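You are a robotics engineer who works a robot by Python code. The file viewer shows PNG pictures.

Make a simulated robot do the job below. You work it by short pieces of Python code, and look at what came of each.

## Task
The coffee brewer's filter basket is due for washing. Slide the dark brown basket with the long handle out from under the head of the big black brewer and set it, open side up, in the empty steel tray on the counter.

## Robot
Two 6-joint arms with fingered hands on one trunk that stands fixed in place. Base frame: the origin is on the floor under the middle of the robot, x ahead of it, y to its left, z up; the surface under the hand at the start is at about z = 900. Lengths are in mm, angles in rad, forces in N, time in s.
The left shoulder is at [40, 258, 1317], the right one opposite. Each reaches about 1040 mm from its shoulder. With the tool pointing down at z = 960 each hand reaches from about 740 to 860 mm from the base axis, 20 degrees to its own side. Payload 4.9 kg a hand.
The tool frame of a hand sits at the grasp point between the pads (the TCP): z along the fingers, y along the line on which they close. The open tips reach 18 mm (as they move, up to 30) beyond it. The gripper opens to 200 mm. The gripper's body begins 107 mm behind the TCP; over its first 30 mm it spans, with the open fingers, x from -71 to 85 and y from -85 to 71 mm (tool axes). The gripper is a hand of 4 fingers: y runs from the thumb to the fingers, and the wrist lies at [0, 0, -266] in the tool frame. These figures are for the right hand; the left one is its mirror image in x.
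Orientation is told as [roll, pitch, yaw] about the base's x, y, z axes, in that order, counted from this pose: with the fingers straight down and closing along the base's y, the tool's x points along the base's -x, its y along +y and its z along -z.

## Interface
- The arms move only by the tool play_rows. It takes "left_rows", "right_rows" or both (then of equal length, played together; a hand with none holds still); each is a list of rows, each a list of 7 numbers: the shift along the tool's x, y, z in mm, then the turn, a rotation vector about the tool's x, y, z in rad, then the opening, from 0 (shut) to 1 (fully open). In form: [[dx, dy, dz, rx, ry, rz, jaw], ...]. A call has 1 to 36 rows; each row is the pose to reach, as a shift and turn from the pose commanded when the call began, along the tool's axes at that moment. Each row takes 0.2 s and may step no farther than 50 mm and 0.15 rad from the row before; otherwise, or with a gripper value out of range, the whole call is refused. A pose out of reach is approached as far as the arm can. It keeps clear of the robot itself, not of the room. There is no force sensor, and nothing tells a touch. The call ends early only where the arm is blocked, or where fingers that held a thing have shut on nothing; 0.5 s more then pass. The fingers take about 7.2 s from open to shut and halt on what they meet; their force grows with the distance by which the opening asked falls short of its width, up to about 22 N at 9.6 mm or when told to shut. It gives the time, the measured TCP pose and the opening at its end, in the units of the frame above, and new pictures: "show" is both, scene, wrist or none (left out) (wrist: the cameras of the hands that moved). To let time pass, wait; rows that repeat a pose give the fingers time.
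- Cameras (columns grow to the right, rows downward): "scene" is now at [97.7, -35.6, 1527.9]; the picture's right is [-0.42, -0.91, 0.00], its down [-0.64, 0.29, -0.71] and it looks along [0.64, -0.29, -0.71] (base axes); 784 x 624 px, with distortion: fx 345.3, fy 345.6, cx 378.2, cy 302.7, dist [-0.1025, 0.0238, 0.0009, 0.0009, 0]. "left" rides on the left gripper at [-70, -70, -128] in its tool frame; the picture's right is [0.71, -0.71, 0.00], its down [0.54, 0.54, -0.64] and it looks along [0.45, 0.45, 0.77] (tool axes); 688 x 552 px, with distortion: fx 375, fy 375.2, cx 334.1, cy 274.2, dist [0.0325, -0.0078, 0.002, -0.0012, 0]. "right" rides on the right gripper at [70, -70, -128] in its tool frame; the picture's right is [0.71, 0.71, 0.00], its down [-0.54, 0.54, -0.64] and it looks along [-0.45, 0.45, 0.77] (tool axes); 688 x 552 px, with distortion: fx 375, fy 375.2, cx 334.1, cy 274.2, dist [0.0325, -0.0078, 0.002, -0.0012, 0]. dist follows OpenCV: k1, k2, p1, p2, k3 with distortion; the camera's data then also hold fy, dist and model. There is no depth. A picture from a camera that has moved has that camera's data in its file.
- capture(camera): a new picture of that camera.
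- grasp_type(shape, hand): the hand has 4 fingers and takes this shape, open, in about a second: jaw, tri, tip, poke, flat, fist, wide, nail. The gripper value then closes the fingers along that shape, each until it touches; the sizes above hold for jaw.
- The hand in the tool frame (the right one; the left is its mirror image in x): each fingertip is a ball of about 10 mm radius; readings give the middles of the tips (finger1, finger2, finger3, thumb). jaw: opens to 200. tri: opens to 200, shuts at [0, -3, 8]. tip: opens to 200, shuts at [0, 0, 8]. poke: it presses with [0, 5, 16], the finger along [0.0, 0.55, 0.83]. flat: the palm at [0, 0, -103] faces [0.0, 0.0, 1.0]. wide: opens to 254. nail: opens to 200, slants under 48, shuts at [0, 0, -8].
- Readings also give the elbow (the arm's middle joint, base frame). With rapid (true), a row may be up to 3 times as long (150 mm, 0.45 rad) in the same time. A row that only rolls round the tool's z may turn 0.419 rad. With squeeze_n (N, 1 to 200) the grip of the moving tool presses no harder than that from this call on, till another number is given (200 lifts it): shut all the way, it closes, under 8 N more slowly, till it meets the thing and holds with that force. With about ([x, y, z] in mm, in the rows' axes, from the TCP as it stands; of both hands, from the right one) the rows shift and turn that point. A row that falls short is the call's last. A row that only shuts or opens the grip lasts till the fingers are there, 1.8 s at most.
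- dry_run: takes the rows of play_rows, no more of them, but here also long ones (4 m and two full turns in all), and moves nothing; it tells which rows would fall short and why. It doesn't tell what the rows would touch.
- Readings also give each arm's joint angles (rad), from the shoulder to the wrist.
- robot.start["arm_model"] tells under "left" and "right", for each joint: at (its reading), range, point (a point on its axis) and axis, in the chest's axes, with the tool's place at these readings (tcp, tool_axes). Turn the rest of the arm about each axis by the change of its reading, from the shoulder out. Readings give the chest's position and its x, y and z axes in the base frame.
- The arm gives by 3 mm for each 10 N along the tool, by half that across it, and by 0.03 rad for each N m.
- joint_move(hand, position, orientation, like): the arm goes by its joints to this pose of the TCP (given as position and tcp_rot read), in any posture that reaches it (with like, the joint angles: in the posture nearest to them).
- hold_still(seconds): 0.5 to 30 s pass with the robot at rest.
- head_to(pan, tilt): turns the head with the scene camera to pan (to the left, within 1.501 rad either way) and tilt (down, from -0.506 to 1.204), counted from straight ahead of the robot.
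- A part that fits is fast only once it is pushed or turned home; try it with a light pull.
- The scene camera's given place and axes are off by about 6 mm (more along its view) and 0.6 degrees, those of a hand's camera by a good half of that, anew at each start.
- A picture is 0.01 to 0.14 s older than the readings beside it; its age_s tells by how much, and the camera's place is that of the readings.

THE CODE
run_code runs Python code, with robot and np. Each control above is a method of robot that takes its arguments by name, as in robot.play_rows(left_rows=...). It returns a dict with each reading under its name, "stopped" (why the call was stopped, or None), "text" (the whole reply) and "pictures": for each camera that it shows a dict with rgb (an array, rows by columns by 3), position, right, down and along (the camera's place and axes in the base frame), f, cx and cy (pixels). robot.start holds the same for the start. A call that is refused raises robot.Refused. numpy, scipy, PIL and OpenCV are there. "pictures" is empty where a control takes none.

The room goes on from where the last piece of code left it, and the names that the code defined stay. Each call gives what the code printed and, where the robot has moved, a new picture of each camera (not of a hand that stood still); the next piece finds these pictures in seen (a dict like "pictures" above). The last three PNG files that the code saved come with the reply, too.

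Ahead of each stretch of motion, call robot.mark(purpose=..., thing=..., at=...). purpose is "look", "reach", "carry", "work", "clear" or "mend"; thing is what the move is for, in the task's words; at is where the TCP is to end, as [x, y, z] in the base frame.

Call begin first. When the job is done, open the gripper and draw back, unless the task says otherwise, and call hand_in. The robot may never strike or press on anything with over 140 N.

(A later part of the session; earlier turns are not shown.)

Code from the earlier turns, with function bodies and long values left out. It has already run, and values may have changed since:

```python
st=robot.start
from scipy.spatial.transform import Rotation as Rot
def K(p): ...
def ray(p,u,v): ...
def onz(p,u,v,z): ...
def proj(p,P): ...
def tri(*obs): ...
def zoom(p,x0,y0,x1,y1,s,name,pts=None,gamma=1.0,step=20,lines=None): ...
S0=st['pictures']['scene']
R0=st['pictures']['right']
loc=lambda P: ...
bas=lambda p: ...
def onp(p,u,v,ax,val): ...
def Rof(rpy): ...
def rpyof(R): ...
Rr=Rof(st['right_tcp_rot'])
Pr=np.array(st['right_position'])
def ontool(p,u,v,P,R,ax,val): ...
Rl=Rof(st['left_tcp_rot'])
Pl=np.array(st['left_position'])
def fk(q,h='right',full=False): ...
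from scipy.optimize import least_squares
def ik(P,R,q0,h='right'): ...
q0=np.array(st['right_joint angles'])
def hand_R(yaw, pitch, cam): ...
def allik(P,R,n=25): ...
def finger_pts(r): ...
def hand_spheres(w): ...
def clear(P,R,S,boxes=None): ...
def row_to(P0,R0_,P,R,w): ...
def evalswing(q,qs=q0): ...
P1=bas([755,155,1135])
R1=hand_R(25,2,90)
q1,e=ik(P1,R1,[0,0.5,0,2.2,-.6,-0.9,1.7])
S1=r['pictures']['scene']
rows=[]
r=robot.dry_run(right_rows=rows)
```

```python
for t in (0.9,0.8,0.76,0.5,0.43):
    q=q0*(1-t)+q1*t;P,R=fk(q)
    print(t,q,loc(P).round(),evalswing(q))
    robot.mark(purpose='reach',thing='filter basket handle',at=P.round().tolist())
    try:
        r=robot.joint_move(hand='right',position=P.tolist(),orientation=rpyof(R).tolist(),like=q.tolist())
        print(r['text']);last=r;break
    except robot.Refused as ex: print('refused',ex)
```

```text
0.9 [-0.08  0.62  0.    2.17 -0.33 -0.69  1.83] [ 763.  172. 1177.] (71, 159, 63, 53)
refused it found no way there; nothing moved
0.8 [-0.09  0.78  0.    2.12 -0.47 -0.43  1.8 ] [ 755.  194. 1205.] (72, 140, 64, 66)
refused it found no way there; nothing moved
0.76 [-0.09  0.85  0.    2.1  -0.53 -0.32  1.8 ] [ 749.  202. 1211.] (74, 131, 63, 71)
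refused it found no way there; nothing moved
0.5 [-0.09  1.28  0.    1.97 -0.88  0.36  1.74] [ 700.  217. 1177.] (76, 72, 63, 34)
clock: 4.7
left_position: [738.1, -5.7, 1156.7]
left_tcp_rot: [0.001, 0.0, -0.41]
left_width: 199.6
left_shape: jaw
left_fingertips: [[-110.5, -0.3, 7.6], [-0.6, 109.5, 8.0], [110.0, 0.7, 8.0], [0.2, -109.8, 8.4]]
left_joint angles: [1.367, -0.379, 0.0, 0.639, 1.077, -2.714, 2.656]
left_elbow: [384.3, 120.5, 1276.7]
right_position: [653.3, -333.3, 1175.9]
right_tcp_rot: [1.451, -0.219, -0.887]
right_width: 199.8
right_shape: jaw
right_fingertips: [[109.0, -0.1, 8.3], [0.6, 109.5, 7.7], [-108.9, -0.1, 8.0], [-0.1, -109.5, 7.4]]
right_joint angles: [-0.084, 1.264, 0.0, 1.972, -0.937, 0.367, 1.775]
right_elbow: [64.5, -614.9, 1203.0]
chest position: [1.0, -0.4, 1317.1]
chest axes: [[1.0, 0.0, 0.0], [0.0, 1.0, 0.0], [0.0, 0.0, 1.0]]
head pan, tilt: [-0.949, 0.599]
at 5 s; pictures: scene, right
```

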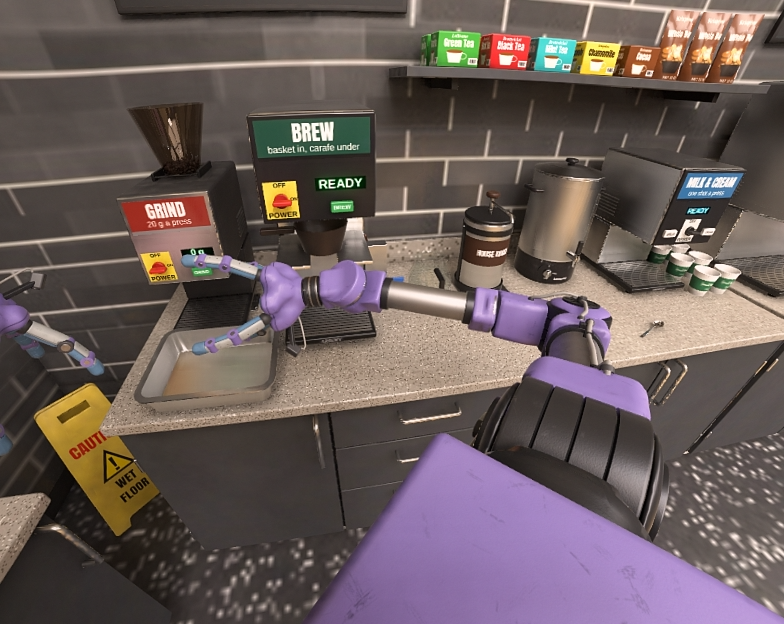

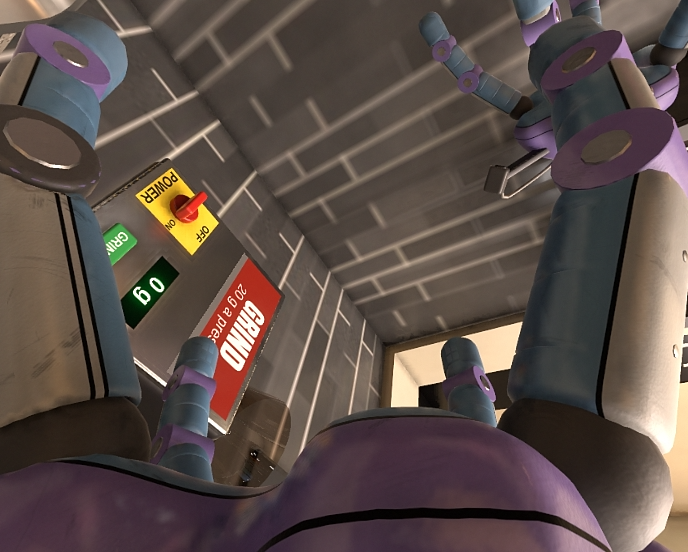

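```python
S2=seen['scene'];R2=seen['right']
zoom(S2,240,190,390,290,7.5,'z1.png',gamma=0.6,step=10)
qc=np.array(last['right_joint angles'])
print(fk(qc)[0],last['right_position'],rpyof(fk(qc)[1]))
res=[]
for n_ in (750,780,800):
  for u_ in (140,170):
    for z_ in (1150,1180):
      for y in (0,10,20):
        for pi in (0,5):
            q,e=ik(bas([n_,u_,z_]),hand_R(y,pi,90),[0,0.5,0,2.2,-.6,-0.9,1.7])
            if e>1 or q[1]<0.05: continue
            res.append(evalswing(q,qc)+(n_,u_,z_,y,pi,q.round(2)))
res.sort(key=lambda a:-a[0])
for a in res[:20]: print(a)
```

```text
[ 654.07 -333.88 1176.2 ] [653.3, -333.3, 1175.9] [ 1.45 -0.22 -0.89]
(70, 67, 0, 0, 750, 140, 1150, 20, 0, array([-0.08,  0.38,  0.  ,  2.25, -0.3 , -1.  ,  1.87]))
(66, 67, 0, 0, 750, 170, 1150, 20, 0, array([-0.01,  0.21,  0.  ,  2.2 , -0.35, -0.94,  1.7 ]))
(61, 72, 0, 0, 750, 140, 1150, 10, 0, array([-0.  ,  0.09,  0.  ,  2.2 , -0.55, -1.02,  1.77]))
(58, 79, 0, 0, 750, 140, 1150, 20, 5, array([-0.04,  0.41,  0.  ,  2.27, -0.13, -1.14,  1.84]))
(58, 72, 0, 0, 750, 140, 1180, 20, 0, array([-0.03,  0.42,  0.  ,  2.28, -0.21, -1.09,  1.85]))
(56, 72, 0, 0, 750, 170, 1180, 20, 0, array([ 0.04,  0.22,  0.  ,  2.23, -0.27, -1.02,  1.67]))
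(53, 80, 0, 0, 750, 170, 1150, 20, 5, array([ 0.03,  0.22,  0.  ,  2.22, -0.19, -1.09,  1.66]))
(51, 70, 0, 0, 780, 140, 1150, 20, 0, array([-0.03,  0.46,  0.  ,  2.18, -0.27, -0.99,  1.92]))
(50, 85, 0, 0, 750, 140, 1150, 10, 5, array([ 0.04,  0.1 ,  0.  ,  2.22, -0.39, -1.16,  1.72]))
(48, 78, 0, 0, 750, 140, 1180, 10, 0, array([ 0.05,  0.1 ,  0.  ,  2.23, -0.47, -1.09,  1.72]))
(47, 72, 0, 0, 780, 170, 1150, 20, 0, array([ 0.04,  0.3 ,  0.  ,  2.13, -0.31, -0.94,  1.76]))
(44, 85, 0, 0, 750, 140, 1180, 20, 5, array([ 0.01,  0.44,  0.  ,  2.3 , -0.05, -1.24,  1.83]))
(41, 86, 0, 0, 750, 170, 1180, 20, 5, array([ 0.08,  0.24,  0.  ,  2.25, -0.12, -1.18,  1.65]))
(41, 78, 0, 0, 780, 140, 1150, 10, 0, array([ 0.05,  0.19,  0.  ,  2.13, -0.49, -1.05,  1.84]))
(41, 82, 0, 0, 780, 140, 1150, 20, 5, array([ 0.  ,  0.49,  0.  ,  2.2 , -0.09, -1.13,  1.88]))
(40, 75, 0, 0, 780, 140, 1180, 20, 0, array([ 0.01,  0.5 ,  0.  ,  2.21, -0.17, -1.08,  1.91]))
(38, 77, 0, 0, 780, 170, 1150, 10, 0, array([ 0.1 ,  0.07,  0.  ,  2.07, -0.57, -0.99,  1.76]))
(36, 77, 0, 0, 780, 170, 1180, 20, 0, array([ 0.08,  0.32,  0.  ,  2.16, -0.23, -1.02,  1.74]))
(35, 85, 0, 0, 780, 170, 1150, 20, 5, array([ 0.07,  0.31,  0.  ,  2.15, -0.15, -1.08,  1.72]))
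(33, 91, 0, 0, 750, 140, 1180, 10, 5, array([ 0.09,  0.11,  0.  ,  2.25, -0.33, -1.24,  1.69]))
at 5 s; pictures: z1.png
```

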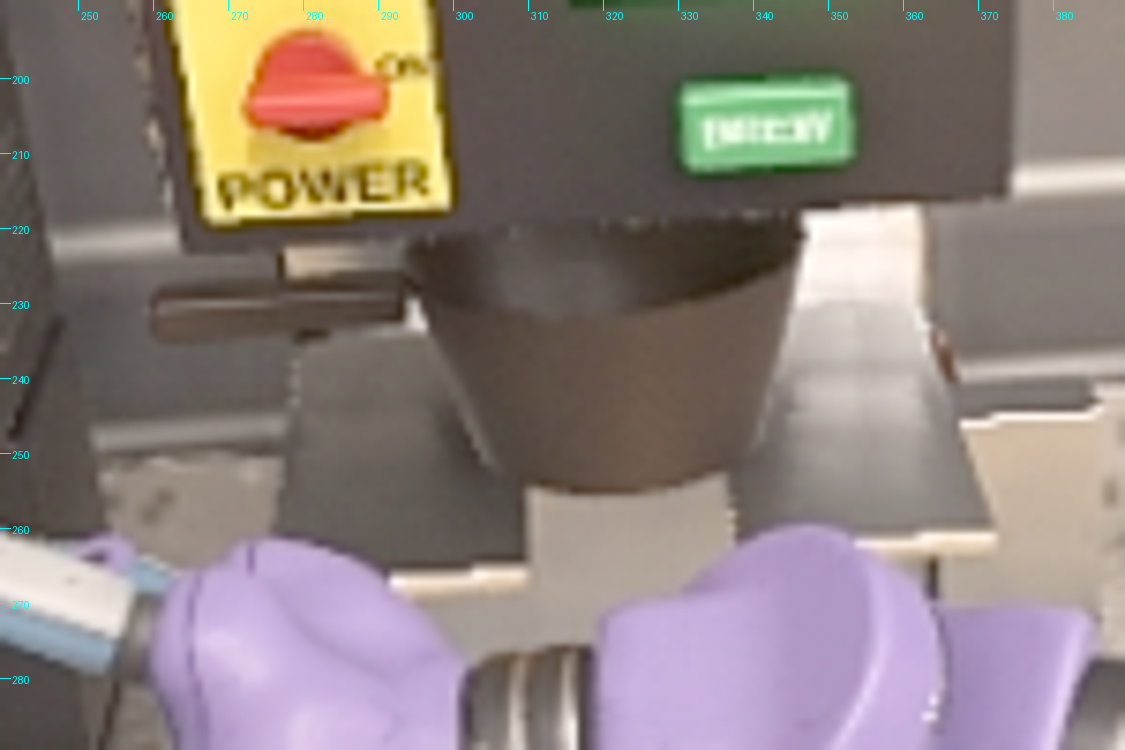

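```python
P1=bas([760,140,1160]);R1=hand_R(14,0,90)
q1,e=ik(P1,R1,[0,0.5,0,2.2,-.6,-0.9,1.7]);print(q1,evalswing(q1,qc))
robot.mark(purpose='reach',thing='filter basket handle',at=P1.round().tolist())
r=robot.joint_move(hand='right',position=P1.tolist(),orientation=rpyof(R1).tolist(),like=q1.tolist())
print(r['text']);last=r
```

```text
[-0.    0.24  0.    2.21 -0.39 -1.05  1.8 ] (54, 74, 0, 0)
Traceback (most recent call last):
  File "code21", line 5, in <module>
    r=robot.joint_move(hand='right',position=P1.tolist(),orientation=rpyof(R1).tolist(),like=q1.tolist())
Refused: it found no way there; nothing moved
at 5 s; pictures: scene
```

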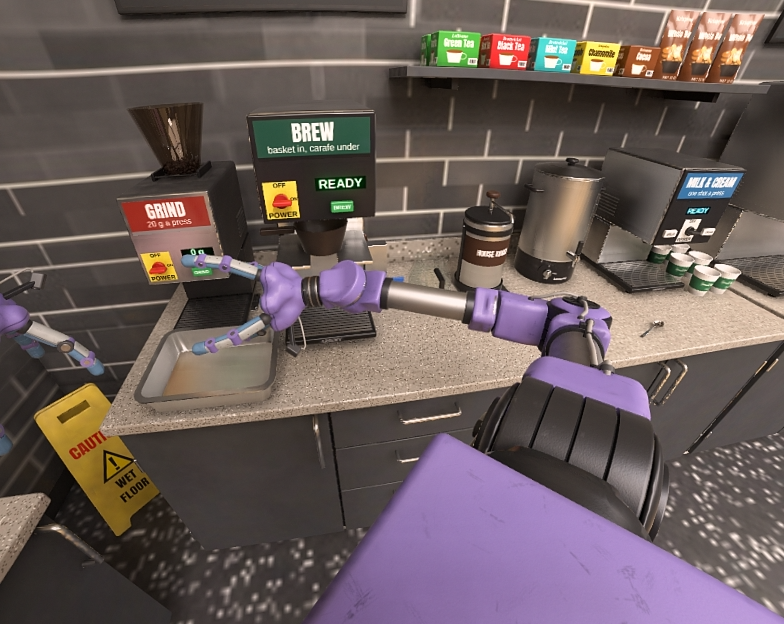

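```python
Pc,Rc=P.copy(),Rot.from_matrix(R).as_matrix()   # pose commanded by the accepted joint move
print(Pc,rpyof(Rc))
def mkrows(poses):
    return [row_to(Pc,Rc,P,R,float(np.clip(w/200,0,1))) for P,R,w in poses]
def play(poses,**kw):
    global Pc,Rc,last
    r=robot.play_rows(right_rows=mkrows(poses),**kw);last=r
    if r['stopped'] is None: Pc,Rc=poses[-1][0].copy(),Rot.from_matrix(poses[-1][1]).as_matrix()
    print('stopped',r['stopped'],'pos',loc(r['right_position']),'cmd',loc(poses[-1][0]),'rot err',Rot.from_matrix(Rof(r['right_tcp_rot'])@poses[-1][1].T).as_rotvec().round(3).tolist())
    print('w',r['right_width'],r['right_fingertips'],'q',r['right_joint angles'],'t',r['clock'])
    return r
def steps(poses):
    a=[(Pc,Rc,0)]+list(poses)
    return max(np.linalg.norm(a[i+1][0]-a[i][0]) for i in range(len(poses))),max(Rot.from_matrix(a[i].__getitem__(1).T@a[i+1][1]).magnitude() for i in range(len(poses)))
ease=lambda t:t*t*(3-2*t)
P1=bas([800,135,1175]);R1=hand_R(3,0,90)
q1,e=ik(P1,R1,[0,0.5,0,2.2,-.6,-0.9,1.7]);qa,e=ik(Pc,Rc,qc);print(qa,q1)
poses=[]
for t in np.linspace(0,1,25)[1:]:
    s=ease(t);P_,R_=fk(qa*(1-s)+q1*s);w=200-140*t;poses.append((P_,R_,w))
    c=clear(P_,R_,hand_spheres(min(200,w+15)));k=min(c,key=c.get);print(loc(P_).round(),k,c[k],end=' | ')
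print(steps(poses))
print(robot.dry_run(right_rows=mkrows(poses))['text'])
```

```text
[ 652.89 -333.71 1176.95] [ 1.45 -0.22 -0.89]
[-0.09  1.28  0.    1.97 -0.88  0.36  1.74] [ 0.16  0.13  0.    2.07 -0.55 -1.16  1.85]
[ 701.  218. 1178.] tray 106 | [ 704.  219. 1182.] knob 104 | [ 709.  220. 1187.] knob 99 | [ 716.  221. 1195.] knob 91 | [ 724.  222. 1203.] knob 83 | [ 733.  222. 1212.] knob 74 | [ 744.  220. 1222.] knob 65 | [ 755.  216. 1231.] knob 56 | [ 766.  211. 1239.] knob 46 | [ 777.  204. 1244.] knob 38 | [ 787.  196. 1248.] knob 33 | [ 796.  187. 1249.] head 31 | [ 804.  177. 1247.] knob 31 | [ 810.  168. 1243.] head 36 | [ 814.  160. 1237.] head 45 | [ 816.  153. 1229.] knob 45 | [ 816.  147. 1219.] knob 44 | [ 815.  142. 1210.] knob 44 | [ 812.  139. 1201.] knob 47 | [ 809.  137. 1192.] knob 53 | [ 806.  136. 1185.] knob 60 | [ 803.  135. 1180.] knob 67 | [ 801.  135. 1176.] knob 72 | [ 800.  135. 1175.] knob 74 | (np.float64(14.634922267428294), 0.11235306085411521)
every row is in reach
right fingertips at the last pose, as now bent (base frame): [[724.0, -409.0, 1252.0], [622.0, -525.0, 1252.0], [622.0, -525.0, 1098.0], [724.0, -409.0, 1097.0]]
at 5 s; pictures: scene
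```

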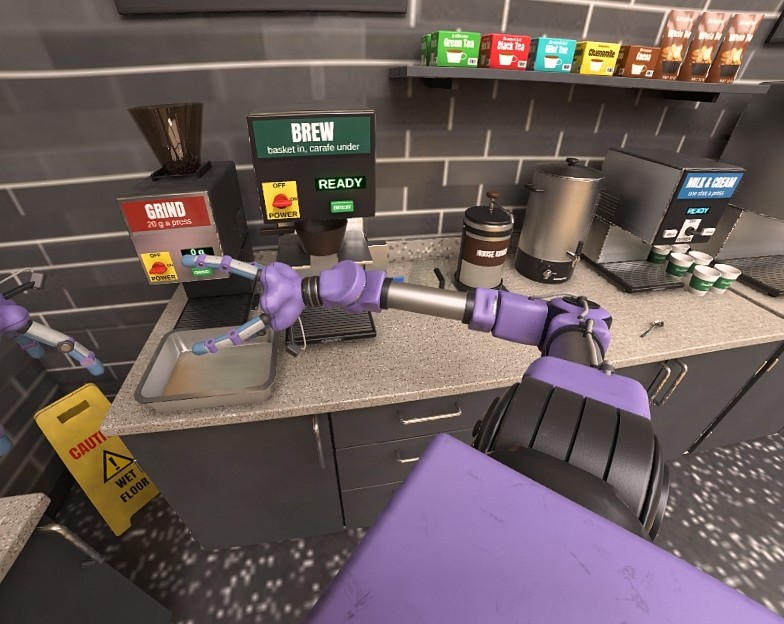

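```python
poses=[];qq=qa.copy()
for t in np.linspace(0,1,25)[1:]:
    s=ease(t);ql=qa*(1-s)+q1*s;Pt=Pc*(1-s)+P1*s
    def f(x):
        q=ql.copy();q[[0,1,3]]=x;return fk(q)[0]-Pt
    x=least_squares(f,qq[[0,1,3]]).x;qq=ql.copy();qq[[0,1,3]]=x
    P_,R_=fk(qq);w=200-140*t;poses.append((P_,R_,w))
    c=clear(P_,R_,hand_spheres(min(200,w+15)));k=min(c,key=c.get);print(loc(P_).round(),loc(R_[:,2]),qq,k,c[k])
print(steps(poses))
print(robot.dry_run(right_rows=mkrows(poses))['text'])
```

```text
[ 701.  217. 1177.] [ 0.14  0.98 -0.12] [-0.1   1.29  0.    1.98 -0.88  0.35  1.74] tray 105
[ 702.  216. 1177.] [ 0.15  0.98 -0.13] [-0.11  1.31  0.    1.98 -0.87  0.33  1.74] tray 105
[ 705.  214. 1177.] [ 0.17  0.97 -0.16] [-0.12  1.36  0.    1.99 -0.87  0.29  1.74] knob 101
[ 708.  211. 1177.] [ 0.19  0.96 -0.19] [-0.14  1.44  0.    2.01 -0.86  0.24  1.74] knob 95
[ 712.  208. 1177.] [ 0.21  0.94 -0.27] [-0.18  1.59  0.    2.02 -0.84  0.19  1.75] knob 91
[ 717.  207. 1176.] [ 0.24  0.9  -0.37] [-0.22  1.78  0.    2.03 -0.83  0.12  1.75] knob 94
[ 723.  207. 1175.] [ 0.28  0.93 -0.26] [-0.22  1.65  0.    2.04 -0.81  0.04  1.76] knob 84
[ 730.  205. 1174.] [ 0.33  0.93 -0.15] [-0.22  1.51  0.    2.05 -0.8  -0.04  1.77] knob 80
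[ 736.  201. 1174.] [ 0.4   0.92 -0.06] [-0.22  1.39  0.    2.06 -0.78 -0.12  1.77] knob 79
[ 741.  196. 1174.] [0.47 0.88 0.02] [-0.22  1.27  0.    2.07 -0.76 -0.21  1.78] knob 79
[ 746.  188. 1175.] [0.54 0.84 0.09] [-0.22  1.16  0.    2.09 -0.74 -0.31  1.79] knob 83
[ 751.  178. 1175.] [0.61 0.78 0.14] [-0.22  1.07  0.    2.11 -0.72 -0.4   1.79] knob 86
[ 756.  171. 1176.] [0.61 0.79 0.08] [-0.29  1.3   0.    2.12 -0.7  -0.5   1.8 ] knob 73
[ 763.  166. 1176.] [0.62 0.79 0.05] [-0.34  1.44  0.    2.12 -0.68 -0.59  1.81] knob 66
[ 768.  161. 1176.] [0.63 0.77 0.04] [-0.39  1.54  0.    2.12 -0.66 -0.68  1.81] knob 62
[ 774.  156. 1176.] [0.65 0.76 0.04] [-0.43  1.62  0.    2.12 -0.64 -0.77  1.82] knob 60
[ 780.  152. 1175.] [0.67 0.74 0.05] [-0.46  1.68  0.    2.12 -0.62 -0.85  1.83] knob 58
[ 784.  148. 1175.] [0.68 0.73 0.06] [-0.5   1.73  0.    2.11 -0.6  -0.92  1.83] knob 58
[ 789.  144. 1175.] [0.69 0.71 0.08] [-0.53  1.78  0.    2.1  -0.59 -0.99  1.84] knob 57
[ 793.  141. 1175.] [0.7  0.7  0.09] [-0.56  1.81  0.    2.09 -0.58 -1.05  1.84] knob 57
[ 796.  139. 1175.] [0.71 0.7  0.11] [-0.58  1.84  0.    2.08 -0.57 -1.09  1.85] knob 58
[ 798.  137. 1175.] [0.71 0.69 0.12] [-0.59  1.86  0.    2.08 -0.56 -1.13  1.85] knob 59
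[ 799.  135. 1175.] [0.72 0.69 0.12] [-0.61  1.87  0.    2.07 -0.55 -1.15  1.85] knob 60
[ 800.  135. 1175.] [0.72 0.69 0.13] [-0.61  1.88  0.    2.07 -0.55 -1.16  1.85] knob 61
(np.float64(10.540832689671445), 0.22399105213294826)
every row is in reach
right fingertips at the last pose, as now bent (base frame): [[687.0, -405.0, 1084.0], [668.0, -369.0, 1233.0], [663.0, -519.0, 1268.0], [681.0, -556.0, 1119.0]]
at 5 s; pictures: scene
```

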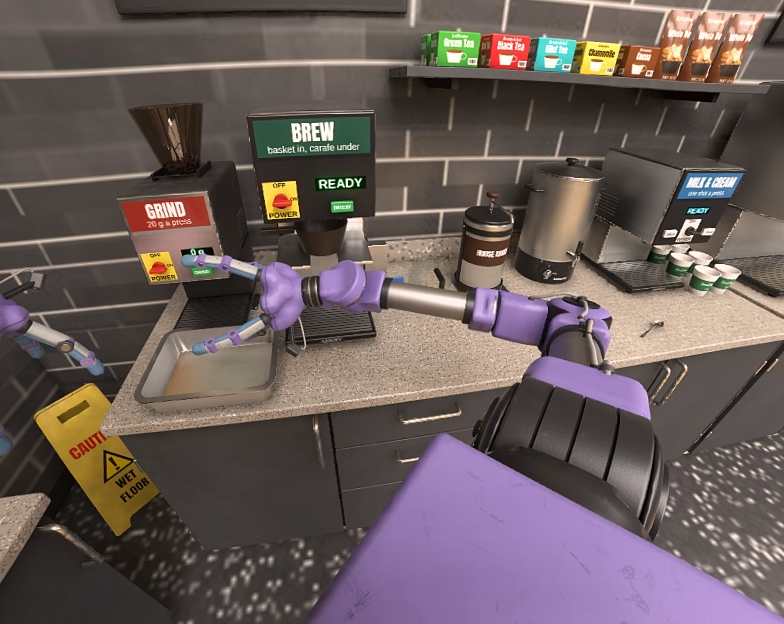

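```python
poses=[];qq=qa.copy()
for t in np.linspace(0,1,25)[1:]:
    s=ease(t);ql=qa*(1-s)+q1*s;Pt=Pc*(1-s)+P1*s
    def f(x):
        q=ql.copy();q[[0,3]]=x;return loc(fk(q)[0]-Pt)[[0,2]]
    x=least_squares(f,qq[[0,3]]).x;qq=ql.copy();qq[[0,3]]=x
    P_,R_=fk(qq);w=200-140*t;poses.append((P_,R_,w))
    c=clear(P_,R_,hand_spheres(min(200,w+15)));k=min(c,key=c.get);print(loc(P_).round(),loc(R_[:,2]),qq,k,c[k])
print(steps(poses))
print(robot.dry_run(right_rows=mkrows(poses))['text'])
```

```text
[ 701.  217. 1177.] [ 0.14  0.98 -0.11] [-0.09  1.27  0.    1.98 -0.88  0.35  1.74] tray 104
[ 702.  218. 1177.] [ 0.16  0.98 -0.09] [-0.1   1.26  0.    1.98 -0.87  0.33  1.74] tray 104
[ 705.  219. 1177.] [ 0.18  0.98 -0.07] [-0.1   1.23  0.    1.98 -0.87  0.29  1.74] tray 105
[ 708.  220. 1177.] [ 0.21  0.98 -0.03] [-0.11  1.19  0.    1.99 -0.86  0.24  1.74] knob 106
[ 712.  221. 1177.] [0.25 0.97 0.01] [-0.11  1.15  0.    2.   -0.84  0.19  1.75] head 105
[ 716.  221. 1177.] [0.3  0.95 0.05] [-0.12  1.1   0.    2.01 -0.83  0.12  1.75] head 104
[ 721.  219. 1177.] [0.36 0.93 0.09] [-0.13  1.04  0.    2.02 -0.81  0.04  1.76] head 104
[ 726.  216. 1176.] [0.42 0.9  0.14] [-0.13  0.98  0.    2.04 -0.8  -0.04  1.77] head 104
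[ 732.  211. 1176.] [0.49 0.85 0.17] [-0.14  0.92  0.    2.05 -0.78 -0.12  1.77] head 105
[ 738.  204. 1176.] [0.56 0.8  0.2 ] [-0.14  0.85  0.    2.07 -0.76 -0.21  1.78] head 105
[ 744.  196. 1176.] [0.63 0.74 0.23] [-0.14  0.78  0.    2.09 -0.74 -0.31  1.79] head 105
[ 750.  186. 1176.] [0.7  0.67 0.24] [-0.14  0.71  0.    2.1  -0.72 -0.4   1.79] head 108
[ 756.  175. 1176.] [0.77 0.6  0.24] [-0.13  0.64  0.    2.12 -0.7  -0.5   1.8 ] knob 109
[ 763.  164. 1176.] [0.82 0.52 0.24] [-0.11  0.56  0.    2.13 -0.68 -0.59  1.81] knob 99
[ 768.  153. 1176.] [0.87 0.44 0.22] [-0.09  0.5   0.    2.13 -0.66 -0.68  1.81] knob 91
[ 774.  144. 1176.] [0.91 0.36 0.2 ] [-0.07  0.43  0.    2.14 -0.64 -0.77  1.82] knob 85
[ 780.  137. 1175.] [0.94 0.29 0.17] [-0.03  0.37  0.    2.14 -0.62 -0.85  1.83] knob 81
[ 784.  132. 1175.] [0.96 0.22 0.14] [ 0.    0.31  0.    2.13 -0.6  -0.92  1.83] knob 78
[ 789.  129. 1175.] [0.98 0.17 0.11] [ 0.04  0.26  0.    2.12 -0.59 -0.99  1.84] knob 76
[ 793.  129. 1175.] [0.99 0.12 0.08] [ 0.08  0.22  0.    2.11 -0.58 -1.05  1.84] knob 74
[ 796.  130. 1175.] [0.99 0.09 0.05] [ 0.11  0.18  0.    2.1  -0.57 -1.09  1.85] knob 73
[ 798.  132. 1175.] [1.   0.07 0.02] [ 0.14  0.16  0.    2.08 -0.56 -1.13  1.85] knob 73
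[ 799.  134. 1175.] [1.   0.06 0.01] [ 0.16  0.14  0.    2.07 -0.55 -1.15  1.85] knob 73
[ 800.  135. 1175.] [1.   0.05 0.  ] [ 0.16  0.13  0.    2.07 -0.55 -1.16  1.85] knob 74
(np.float64(12.688107720335738), 0.11077164559871829)
every row is in reach
right fingertips at the last pose, as now bent (base frame): [[724.0, -409.0, 1252.0], [622.0, -525.0, 1252.0], [622.0, -525.0, 1098.0], [724.0, -409.0, 1097.0]]
at 5 s; pictures: scene
```

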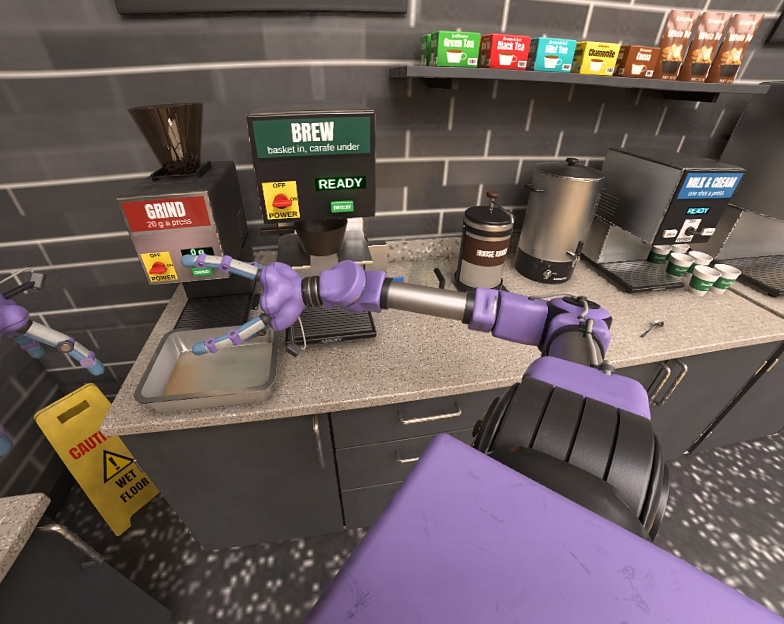

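```python
robot.mark(purpose='reach',thing='filter basket handle',at=P1.round().tolist())
r=play(poses)
```

```text
stopped None pos [ 800.82  135.54 1175.5 ] cmd [ 800.  135. 1175.] rot err [-0.005, 0.004, 0.004]
w 61.4 [[34.7, 0.8, 5.8], [0.3, 34.8, 5.5], [-35.5, 0.2, 6.0], [0.0, -35.8, 6.2]] q [0.162, 0.14, 0.0, 2.07, -0.55, -1.157, 1.848] t 9.9
at 10 s; pictures: scene, right
```

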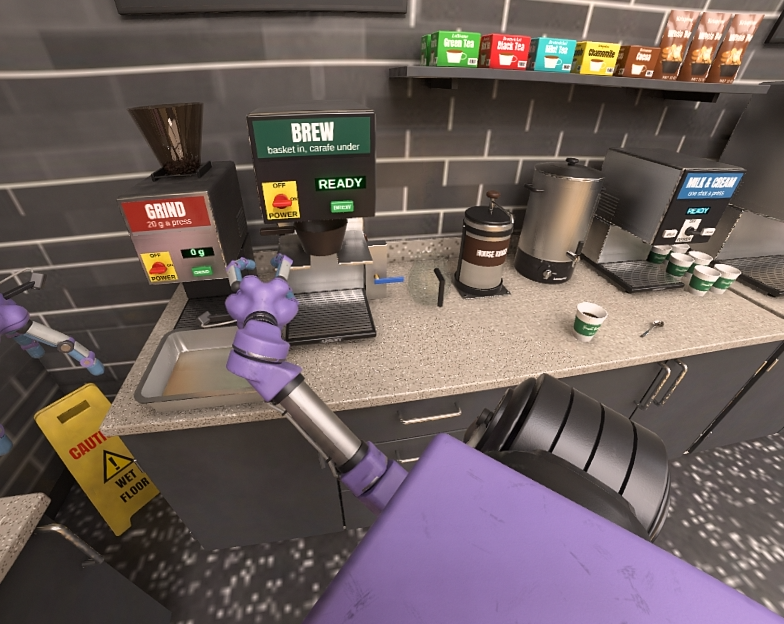

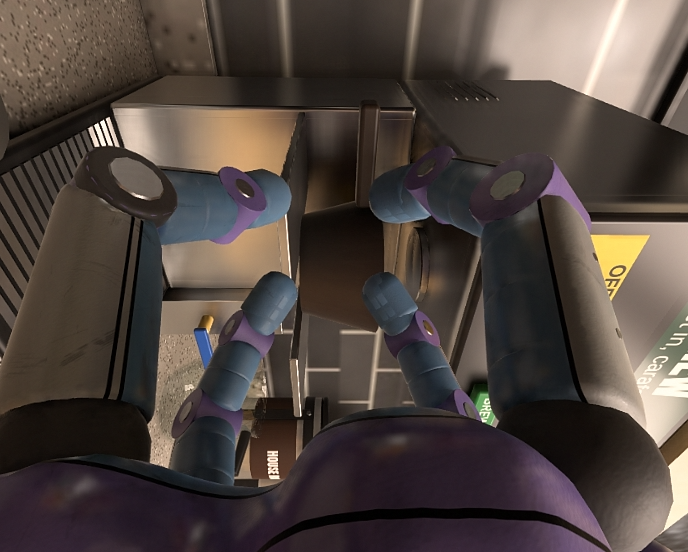

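```python
S3=seen['scene'];R3=seen['right'];r3=last
zoom(R3,270,70,470,240,5.5,'z1.png',gamma=0.55,step=10)
zoom(R3,260,190,520,430,4.2,'z2.png',gamma=0.55,step=10)
zoom(S3,190,210,330,350,7.5,'z3.png',gamma=0.7,step=10)
print(loc(R3['position']),loc(R3['right']),loc(R3['down']),loc(R3['along']))
```

```text
[ 665.45  226.86 1174.6 ] [-0.    0.01  1.  ] [-0.6 -0.8  0. ] [ 0.8 -0.6  0. ]
at 10 s; pictures: z1.png, z2.png, z3.png
```

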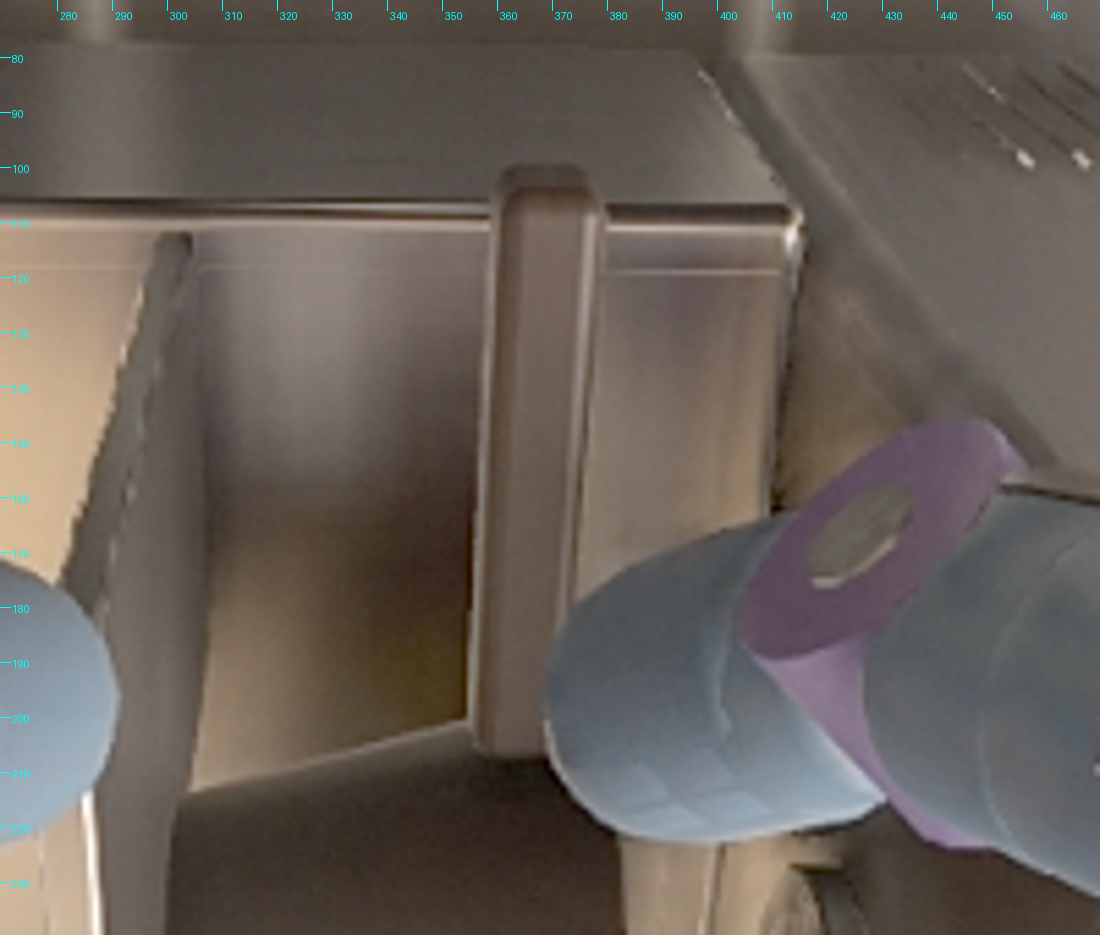

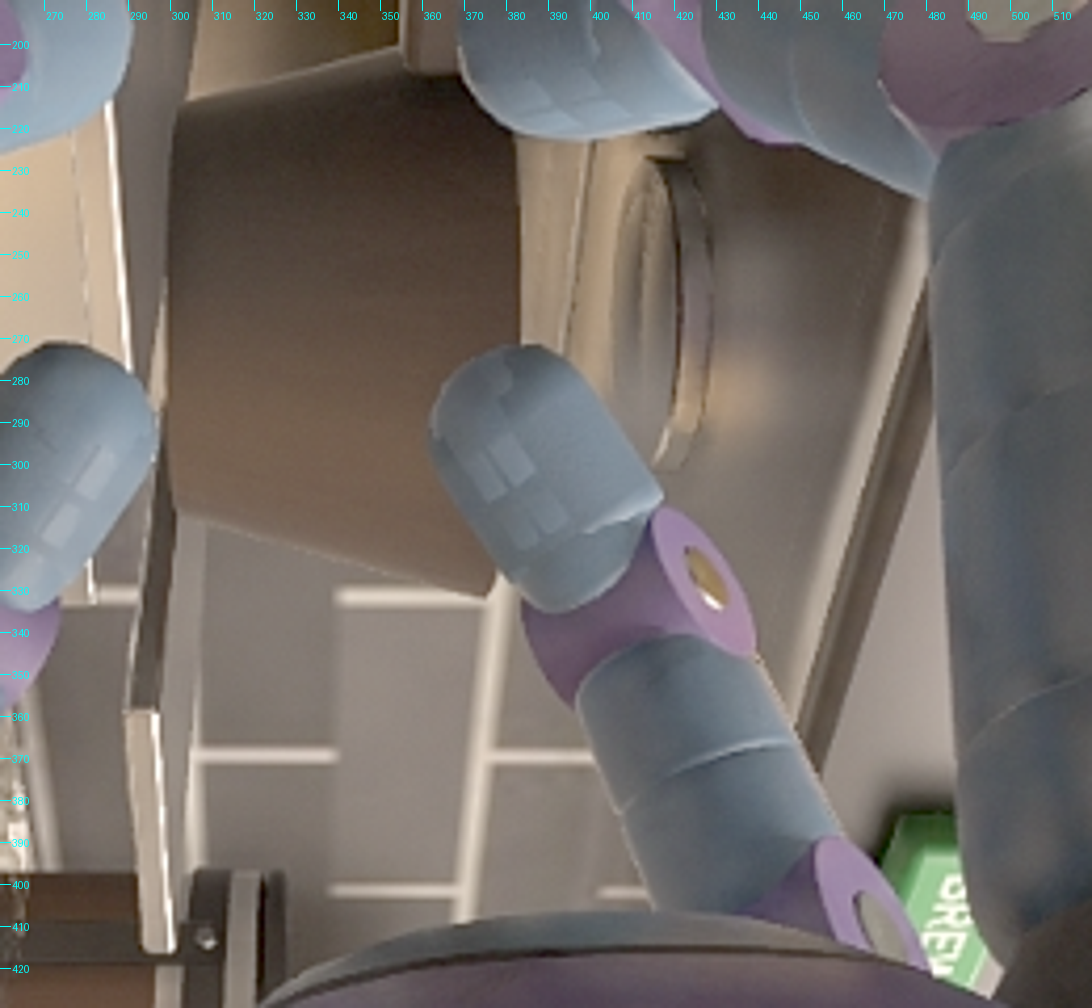

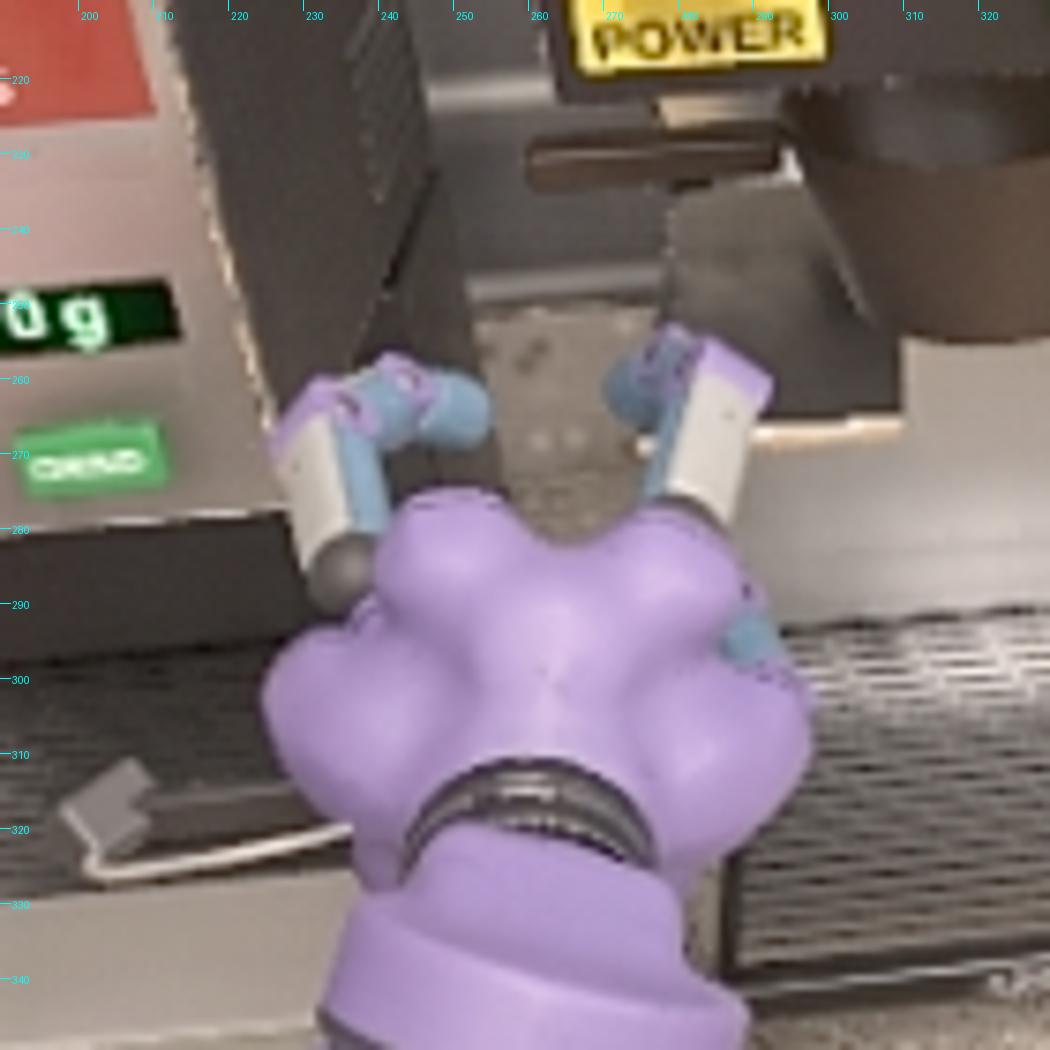

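```python
zoom(S3,255,170,395,280,8,'z1.png',gamma=0.6,step=10)
zoom(R3,440,130,688,440,3.6,'z2.png',gamma=0.55,step=10)
zoom(R3,70,60,310,340,4,'z3.png',gamma=0.7,step=10)
```

```text
at 10 s; pictures: z1.png, z2.png, z3.png
```

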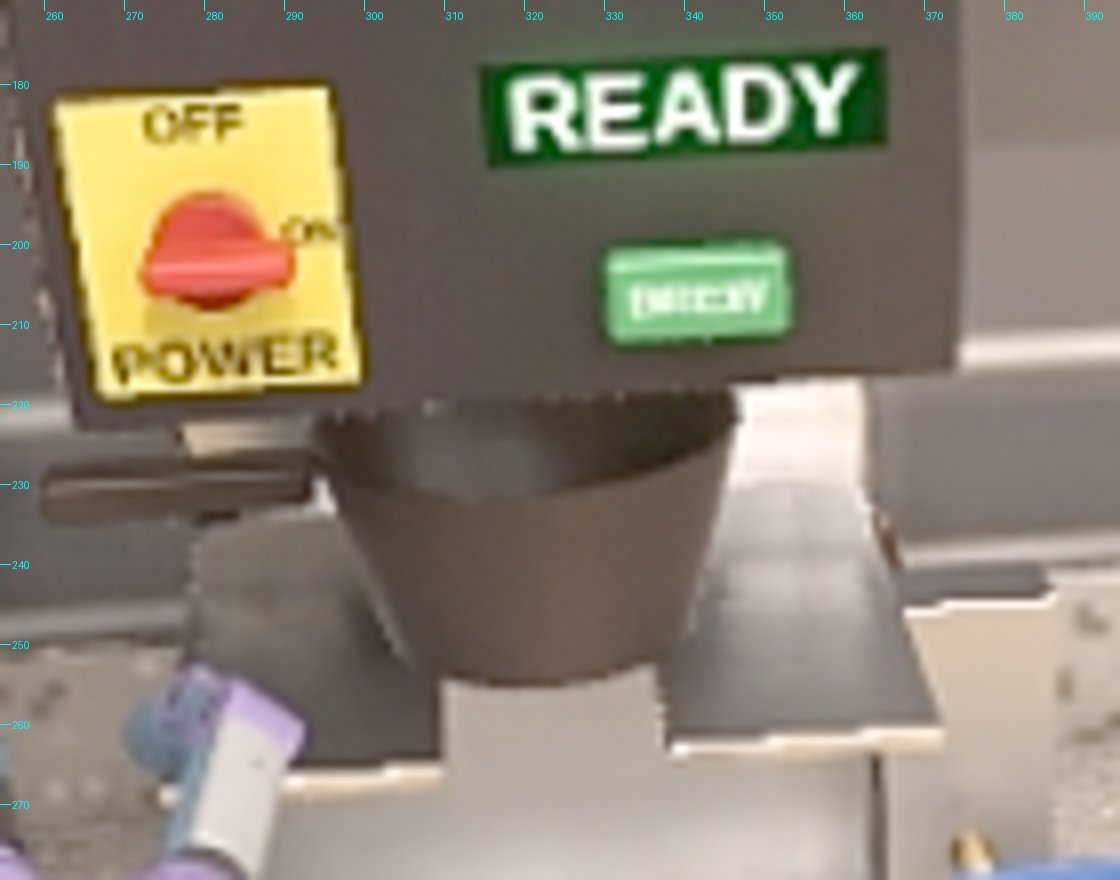

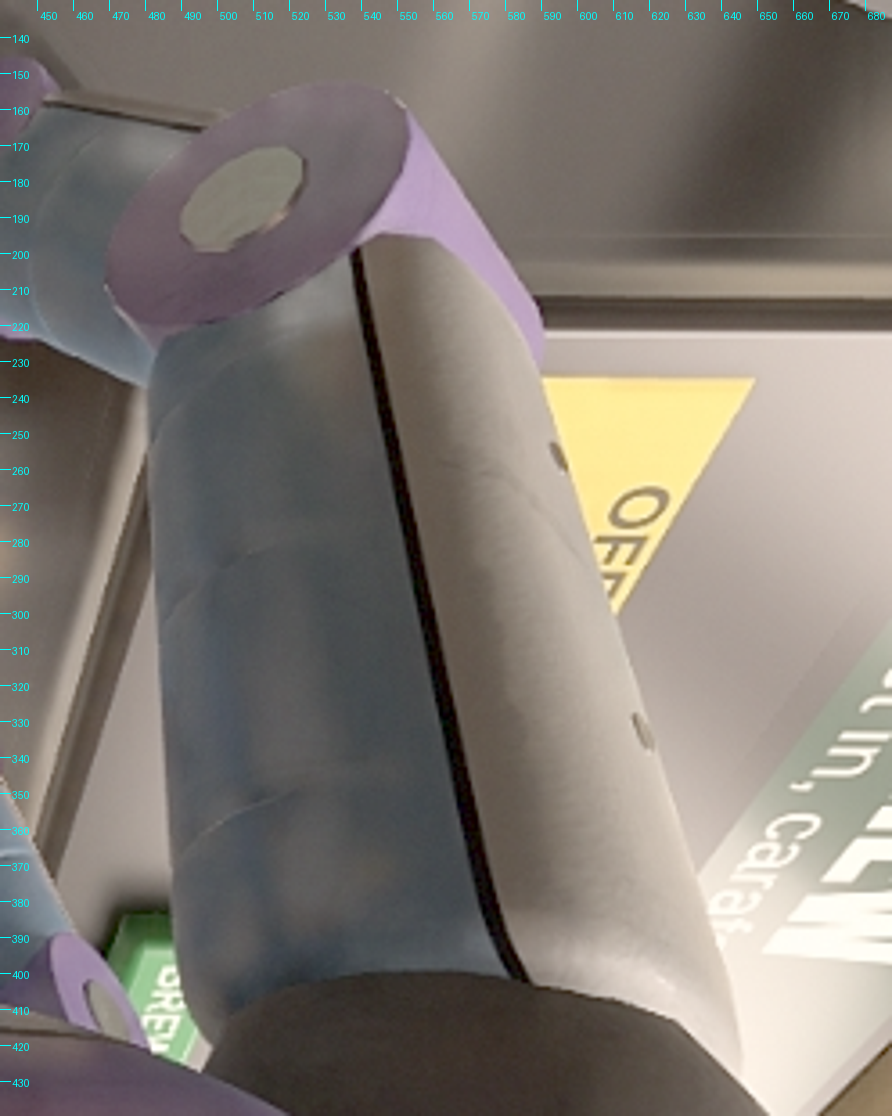

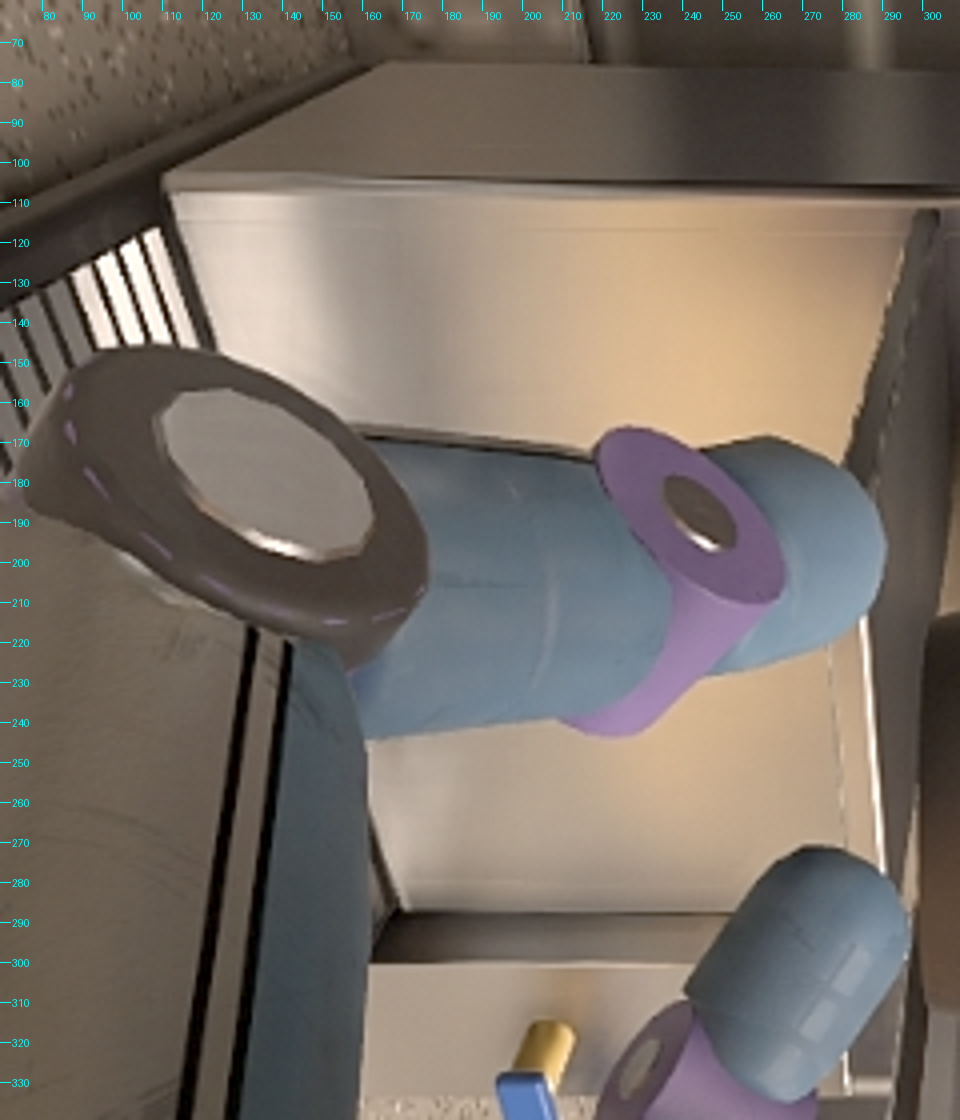

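```python
def corr(p,e):
    M=np.stack([p['right'],p['down'],p['along']],1);M2=M@Rot.from_rotvec(e[3:]).as_matrix()
    q=dict(p);q['position']=p['position']+M@e[:3];q['right'],q['down'],q['along']=M2.T;return q
views=dict(S0=S0,S1=S1,S3=S3,R0=R0,R2=R2,R3=R3)
OBS=dict(
 labTL=[('S0',475.2,98.3),('S3',261.2,182.2),('R3',649,235)],
 shR_FLt=[('S3',338.3,262.4),('R3',296.5,358.5)],
 shR_FRt=[('S3',372.3,260.5),('R3',301,416)],
 hEndT=[('S0',453.8,150.5),('S3',260,229.9),('R3',377,106)],
 hEndB=[('S0',453.6,155),('S3',260.2,235),('R3',360,106)],
 hRootB=[('S0',487.8,160.4),('S3',293.5,232.5),('R3',355.5,207)],
 colL=[('S0',458.5,222.5),('S3',288.5,294),('R3',111,107)],
 colR=[('S0',537.5,238),('S3',364.5,287.8),('R3',170,287.5)],
 btnBL=[('S3',330.5,212.5),('R3',478,391.5)],
 dFL=[('S0',443,267.8),('R0',301.5,275)],
 dFR=[('S0',536.3,289),('R0',179,79)],
 dBL=[('S0',458.5,223),('R0',156,326)],
 gLabTL=[('S0',337.7,95),('R2',247,254.5)],
 gLabTL2=[('S0',340.3,147),('R2',219,222)],
 gLabBL2=[('S0',342.5,176),('R2',172.5,167.5)],
 gLabBR2=[('S0',365.5,179),('R2',135,194)],
 blue=[('S3',374.5,279),('R3',205,329)],
)
OBS['gLabTL']=[('S0',337.7,95),('R2',280,293)]
OBS.pop('blue')
P3=np.array(r3['right_position']);Rr3=Rof(r3['right_tcp_rot']);T3=P3+np.array(r3['right_fingertips'])@Rr3.T
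T0=Pr+np.array(st['right_fingertips'])@Rr.T;TL=Pl+np.array(st['left_fingertips'])@Rl.T
KN=[('R3',T3[0],395,196,2),('R3',T3[1],382,291,2),('R3',T3[2],275,291,2),('R3',T3[3],265,195,2),('R0',T0[1],460,354,2.5),('R0',T0[2],198,353,2.5),
    ('S0',T0[0],558,264,1.2),('S0',T0[1],481.8,229.3,1.2),('S0',T0[2],519.2,201.8,1.2),('S0',T0[3],588.8,229.8,1.2),('S0',TL[0],247.8,210,1.2),('S0',TL[2],215.7,273.5,1.2),('S0',TL[3],287.8,236.8,1.2),
    ('S3',T3[0],250,264,1.2),('S3',T3[1],274.8,261.7,1.2)]
names=list(OBS)
X0=np.concatenate([tri(*[(views[c],u,v) for c,u,v in OBS[n]])[0] for n in names])
def resid(x,verbose=False):
    es,er=x[:6],x[6:12];V={k:corr(v,es if k[0]=='S' else er) for k,v in views.items()};o=[]
    for i,n in enumerate(names):
        X=x[12+3*i:15+3*i];e=[proj(V[c],X)[0]-[u,v] for c,u,v in OBS[n]];o+=list(np.concatenate(e)/0.7)
        if verbose: print(n,loc(X),np.round(e,1).tolist())
    for c,X,u,v,s in KN:
        e=proj(V[c],X)[0]-[u,v];o+=list(e/s)
        if verbose: print(c,e)
    o+=list(es/np.array([4,4,6,.007,.007,.007]))+list(er/np.array([2.2,2.2,3.5,.004,.004,.004]))
    return np.array(o)
sol=least_squares(resid,np.r_[np.zeros(12),X0],loss='soft_l1',f_scale=2,x_scale=np.r_[[1,1,1,.002,.002,.002]*2,np.ones(len(X0))])
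ES,ER=sol.x[:6],sol.x[6:12];print(ES[:3],np.degrees(ES[3:]),ER[:3],np.degrees(ER[3:]));_=resid(sol.x,True)
```

```text
[-1.81  0.26 -6.11] [ 0.41 -0.02 -0.18] [ 2.58  0.49 -3.44] [ 0.06 -0.02 -0.1 ]
labTL [ 855.45  114.87 1362.43] [[0.8, -0.0], [0.4, 0.8], [0.2, -0.2]]
shR_FLt [ 889.34  -36.23 1144.67] [[0.0, 0.0], [0.0, -0.0]]
shR_FRt [ 887.63 -123.03 1144.81] [[-0.1, -0.5], [-0.2, 0.1]]
hEndT [ 976.3   158.15 1210.86] [[0.7, -0.5], [-0.3, 0.9], [0.0, -0.1]]
hEndB [ 976.63  158.08 1197.72] [[0.3, 0.1], [0.4, 0.4], [0.2, -0.2]]
hRootB [ 975.85   71.87 1197.71] [[0.2, 0.0], [0.2, 0.5], [0.2, -0.1]]
colL [1097.12  126.55  937.95] [[0.2, -0.3], [-0.2, -0.2], [-0.2, 0.1]]
colR [1102.54 -126.52  933.7 ] [[0.6, 0.4], [-0.9, -0.6], [-0.1, 0.0]]
btnBL [ 846.34  -23.57 1292.28] [[-0.3, -0.4], [-0.1, 0.1]]
dFL [862.79 128.71 927.05] [[-0.4, -0.8], [0.1, -0.4]]
dFR [ 855.67 -125.93  930.48] [[-0.2, -0.2], [-0.0, -0.1]]
dBL [1101.72  126.68  930.95] [[0.1, 0.3], [-0.0, 0.2]]
gLabTL [ 935.39  456.26 1321.76] [[-1.0, 0.6], [-0.1, 0.6]]
gLabTL2 [ 933.51  454.53 1194.91] [[-0.0, 0.0], [-0.0, 0.0]]
gLabBL2 [ 929.45  450.41 1116.52] [[0.4, -0.5], [0.0, -0.2]]
gLabBR2 [ 931.23  383.42 1115.28] [[-0.1, 0.1], [-0.0, 0.1]]
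R3 [-5.48  4.89]
R3 [-2.21 -2.95]
R3 [ 4.85 -2.48]
R3 [2.6  2.31]
R0 [2.39 0.35]
R0 [-0.85  0.98]
S0 [-0.21 -0.09]
S0 [ 0.37 -0.25]
S0 [-0.32  0.47]
S0 [-0.64 -0.04]
S0 [-0.07 -0.63]
S0 [-0.32 -1.17]
S0 [-0.65 -0.41]
S3 [0.78 0.61]
S3 [-1.76  0.5 ]
at 10 s; pictures: none, as the robot has not moved
```

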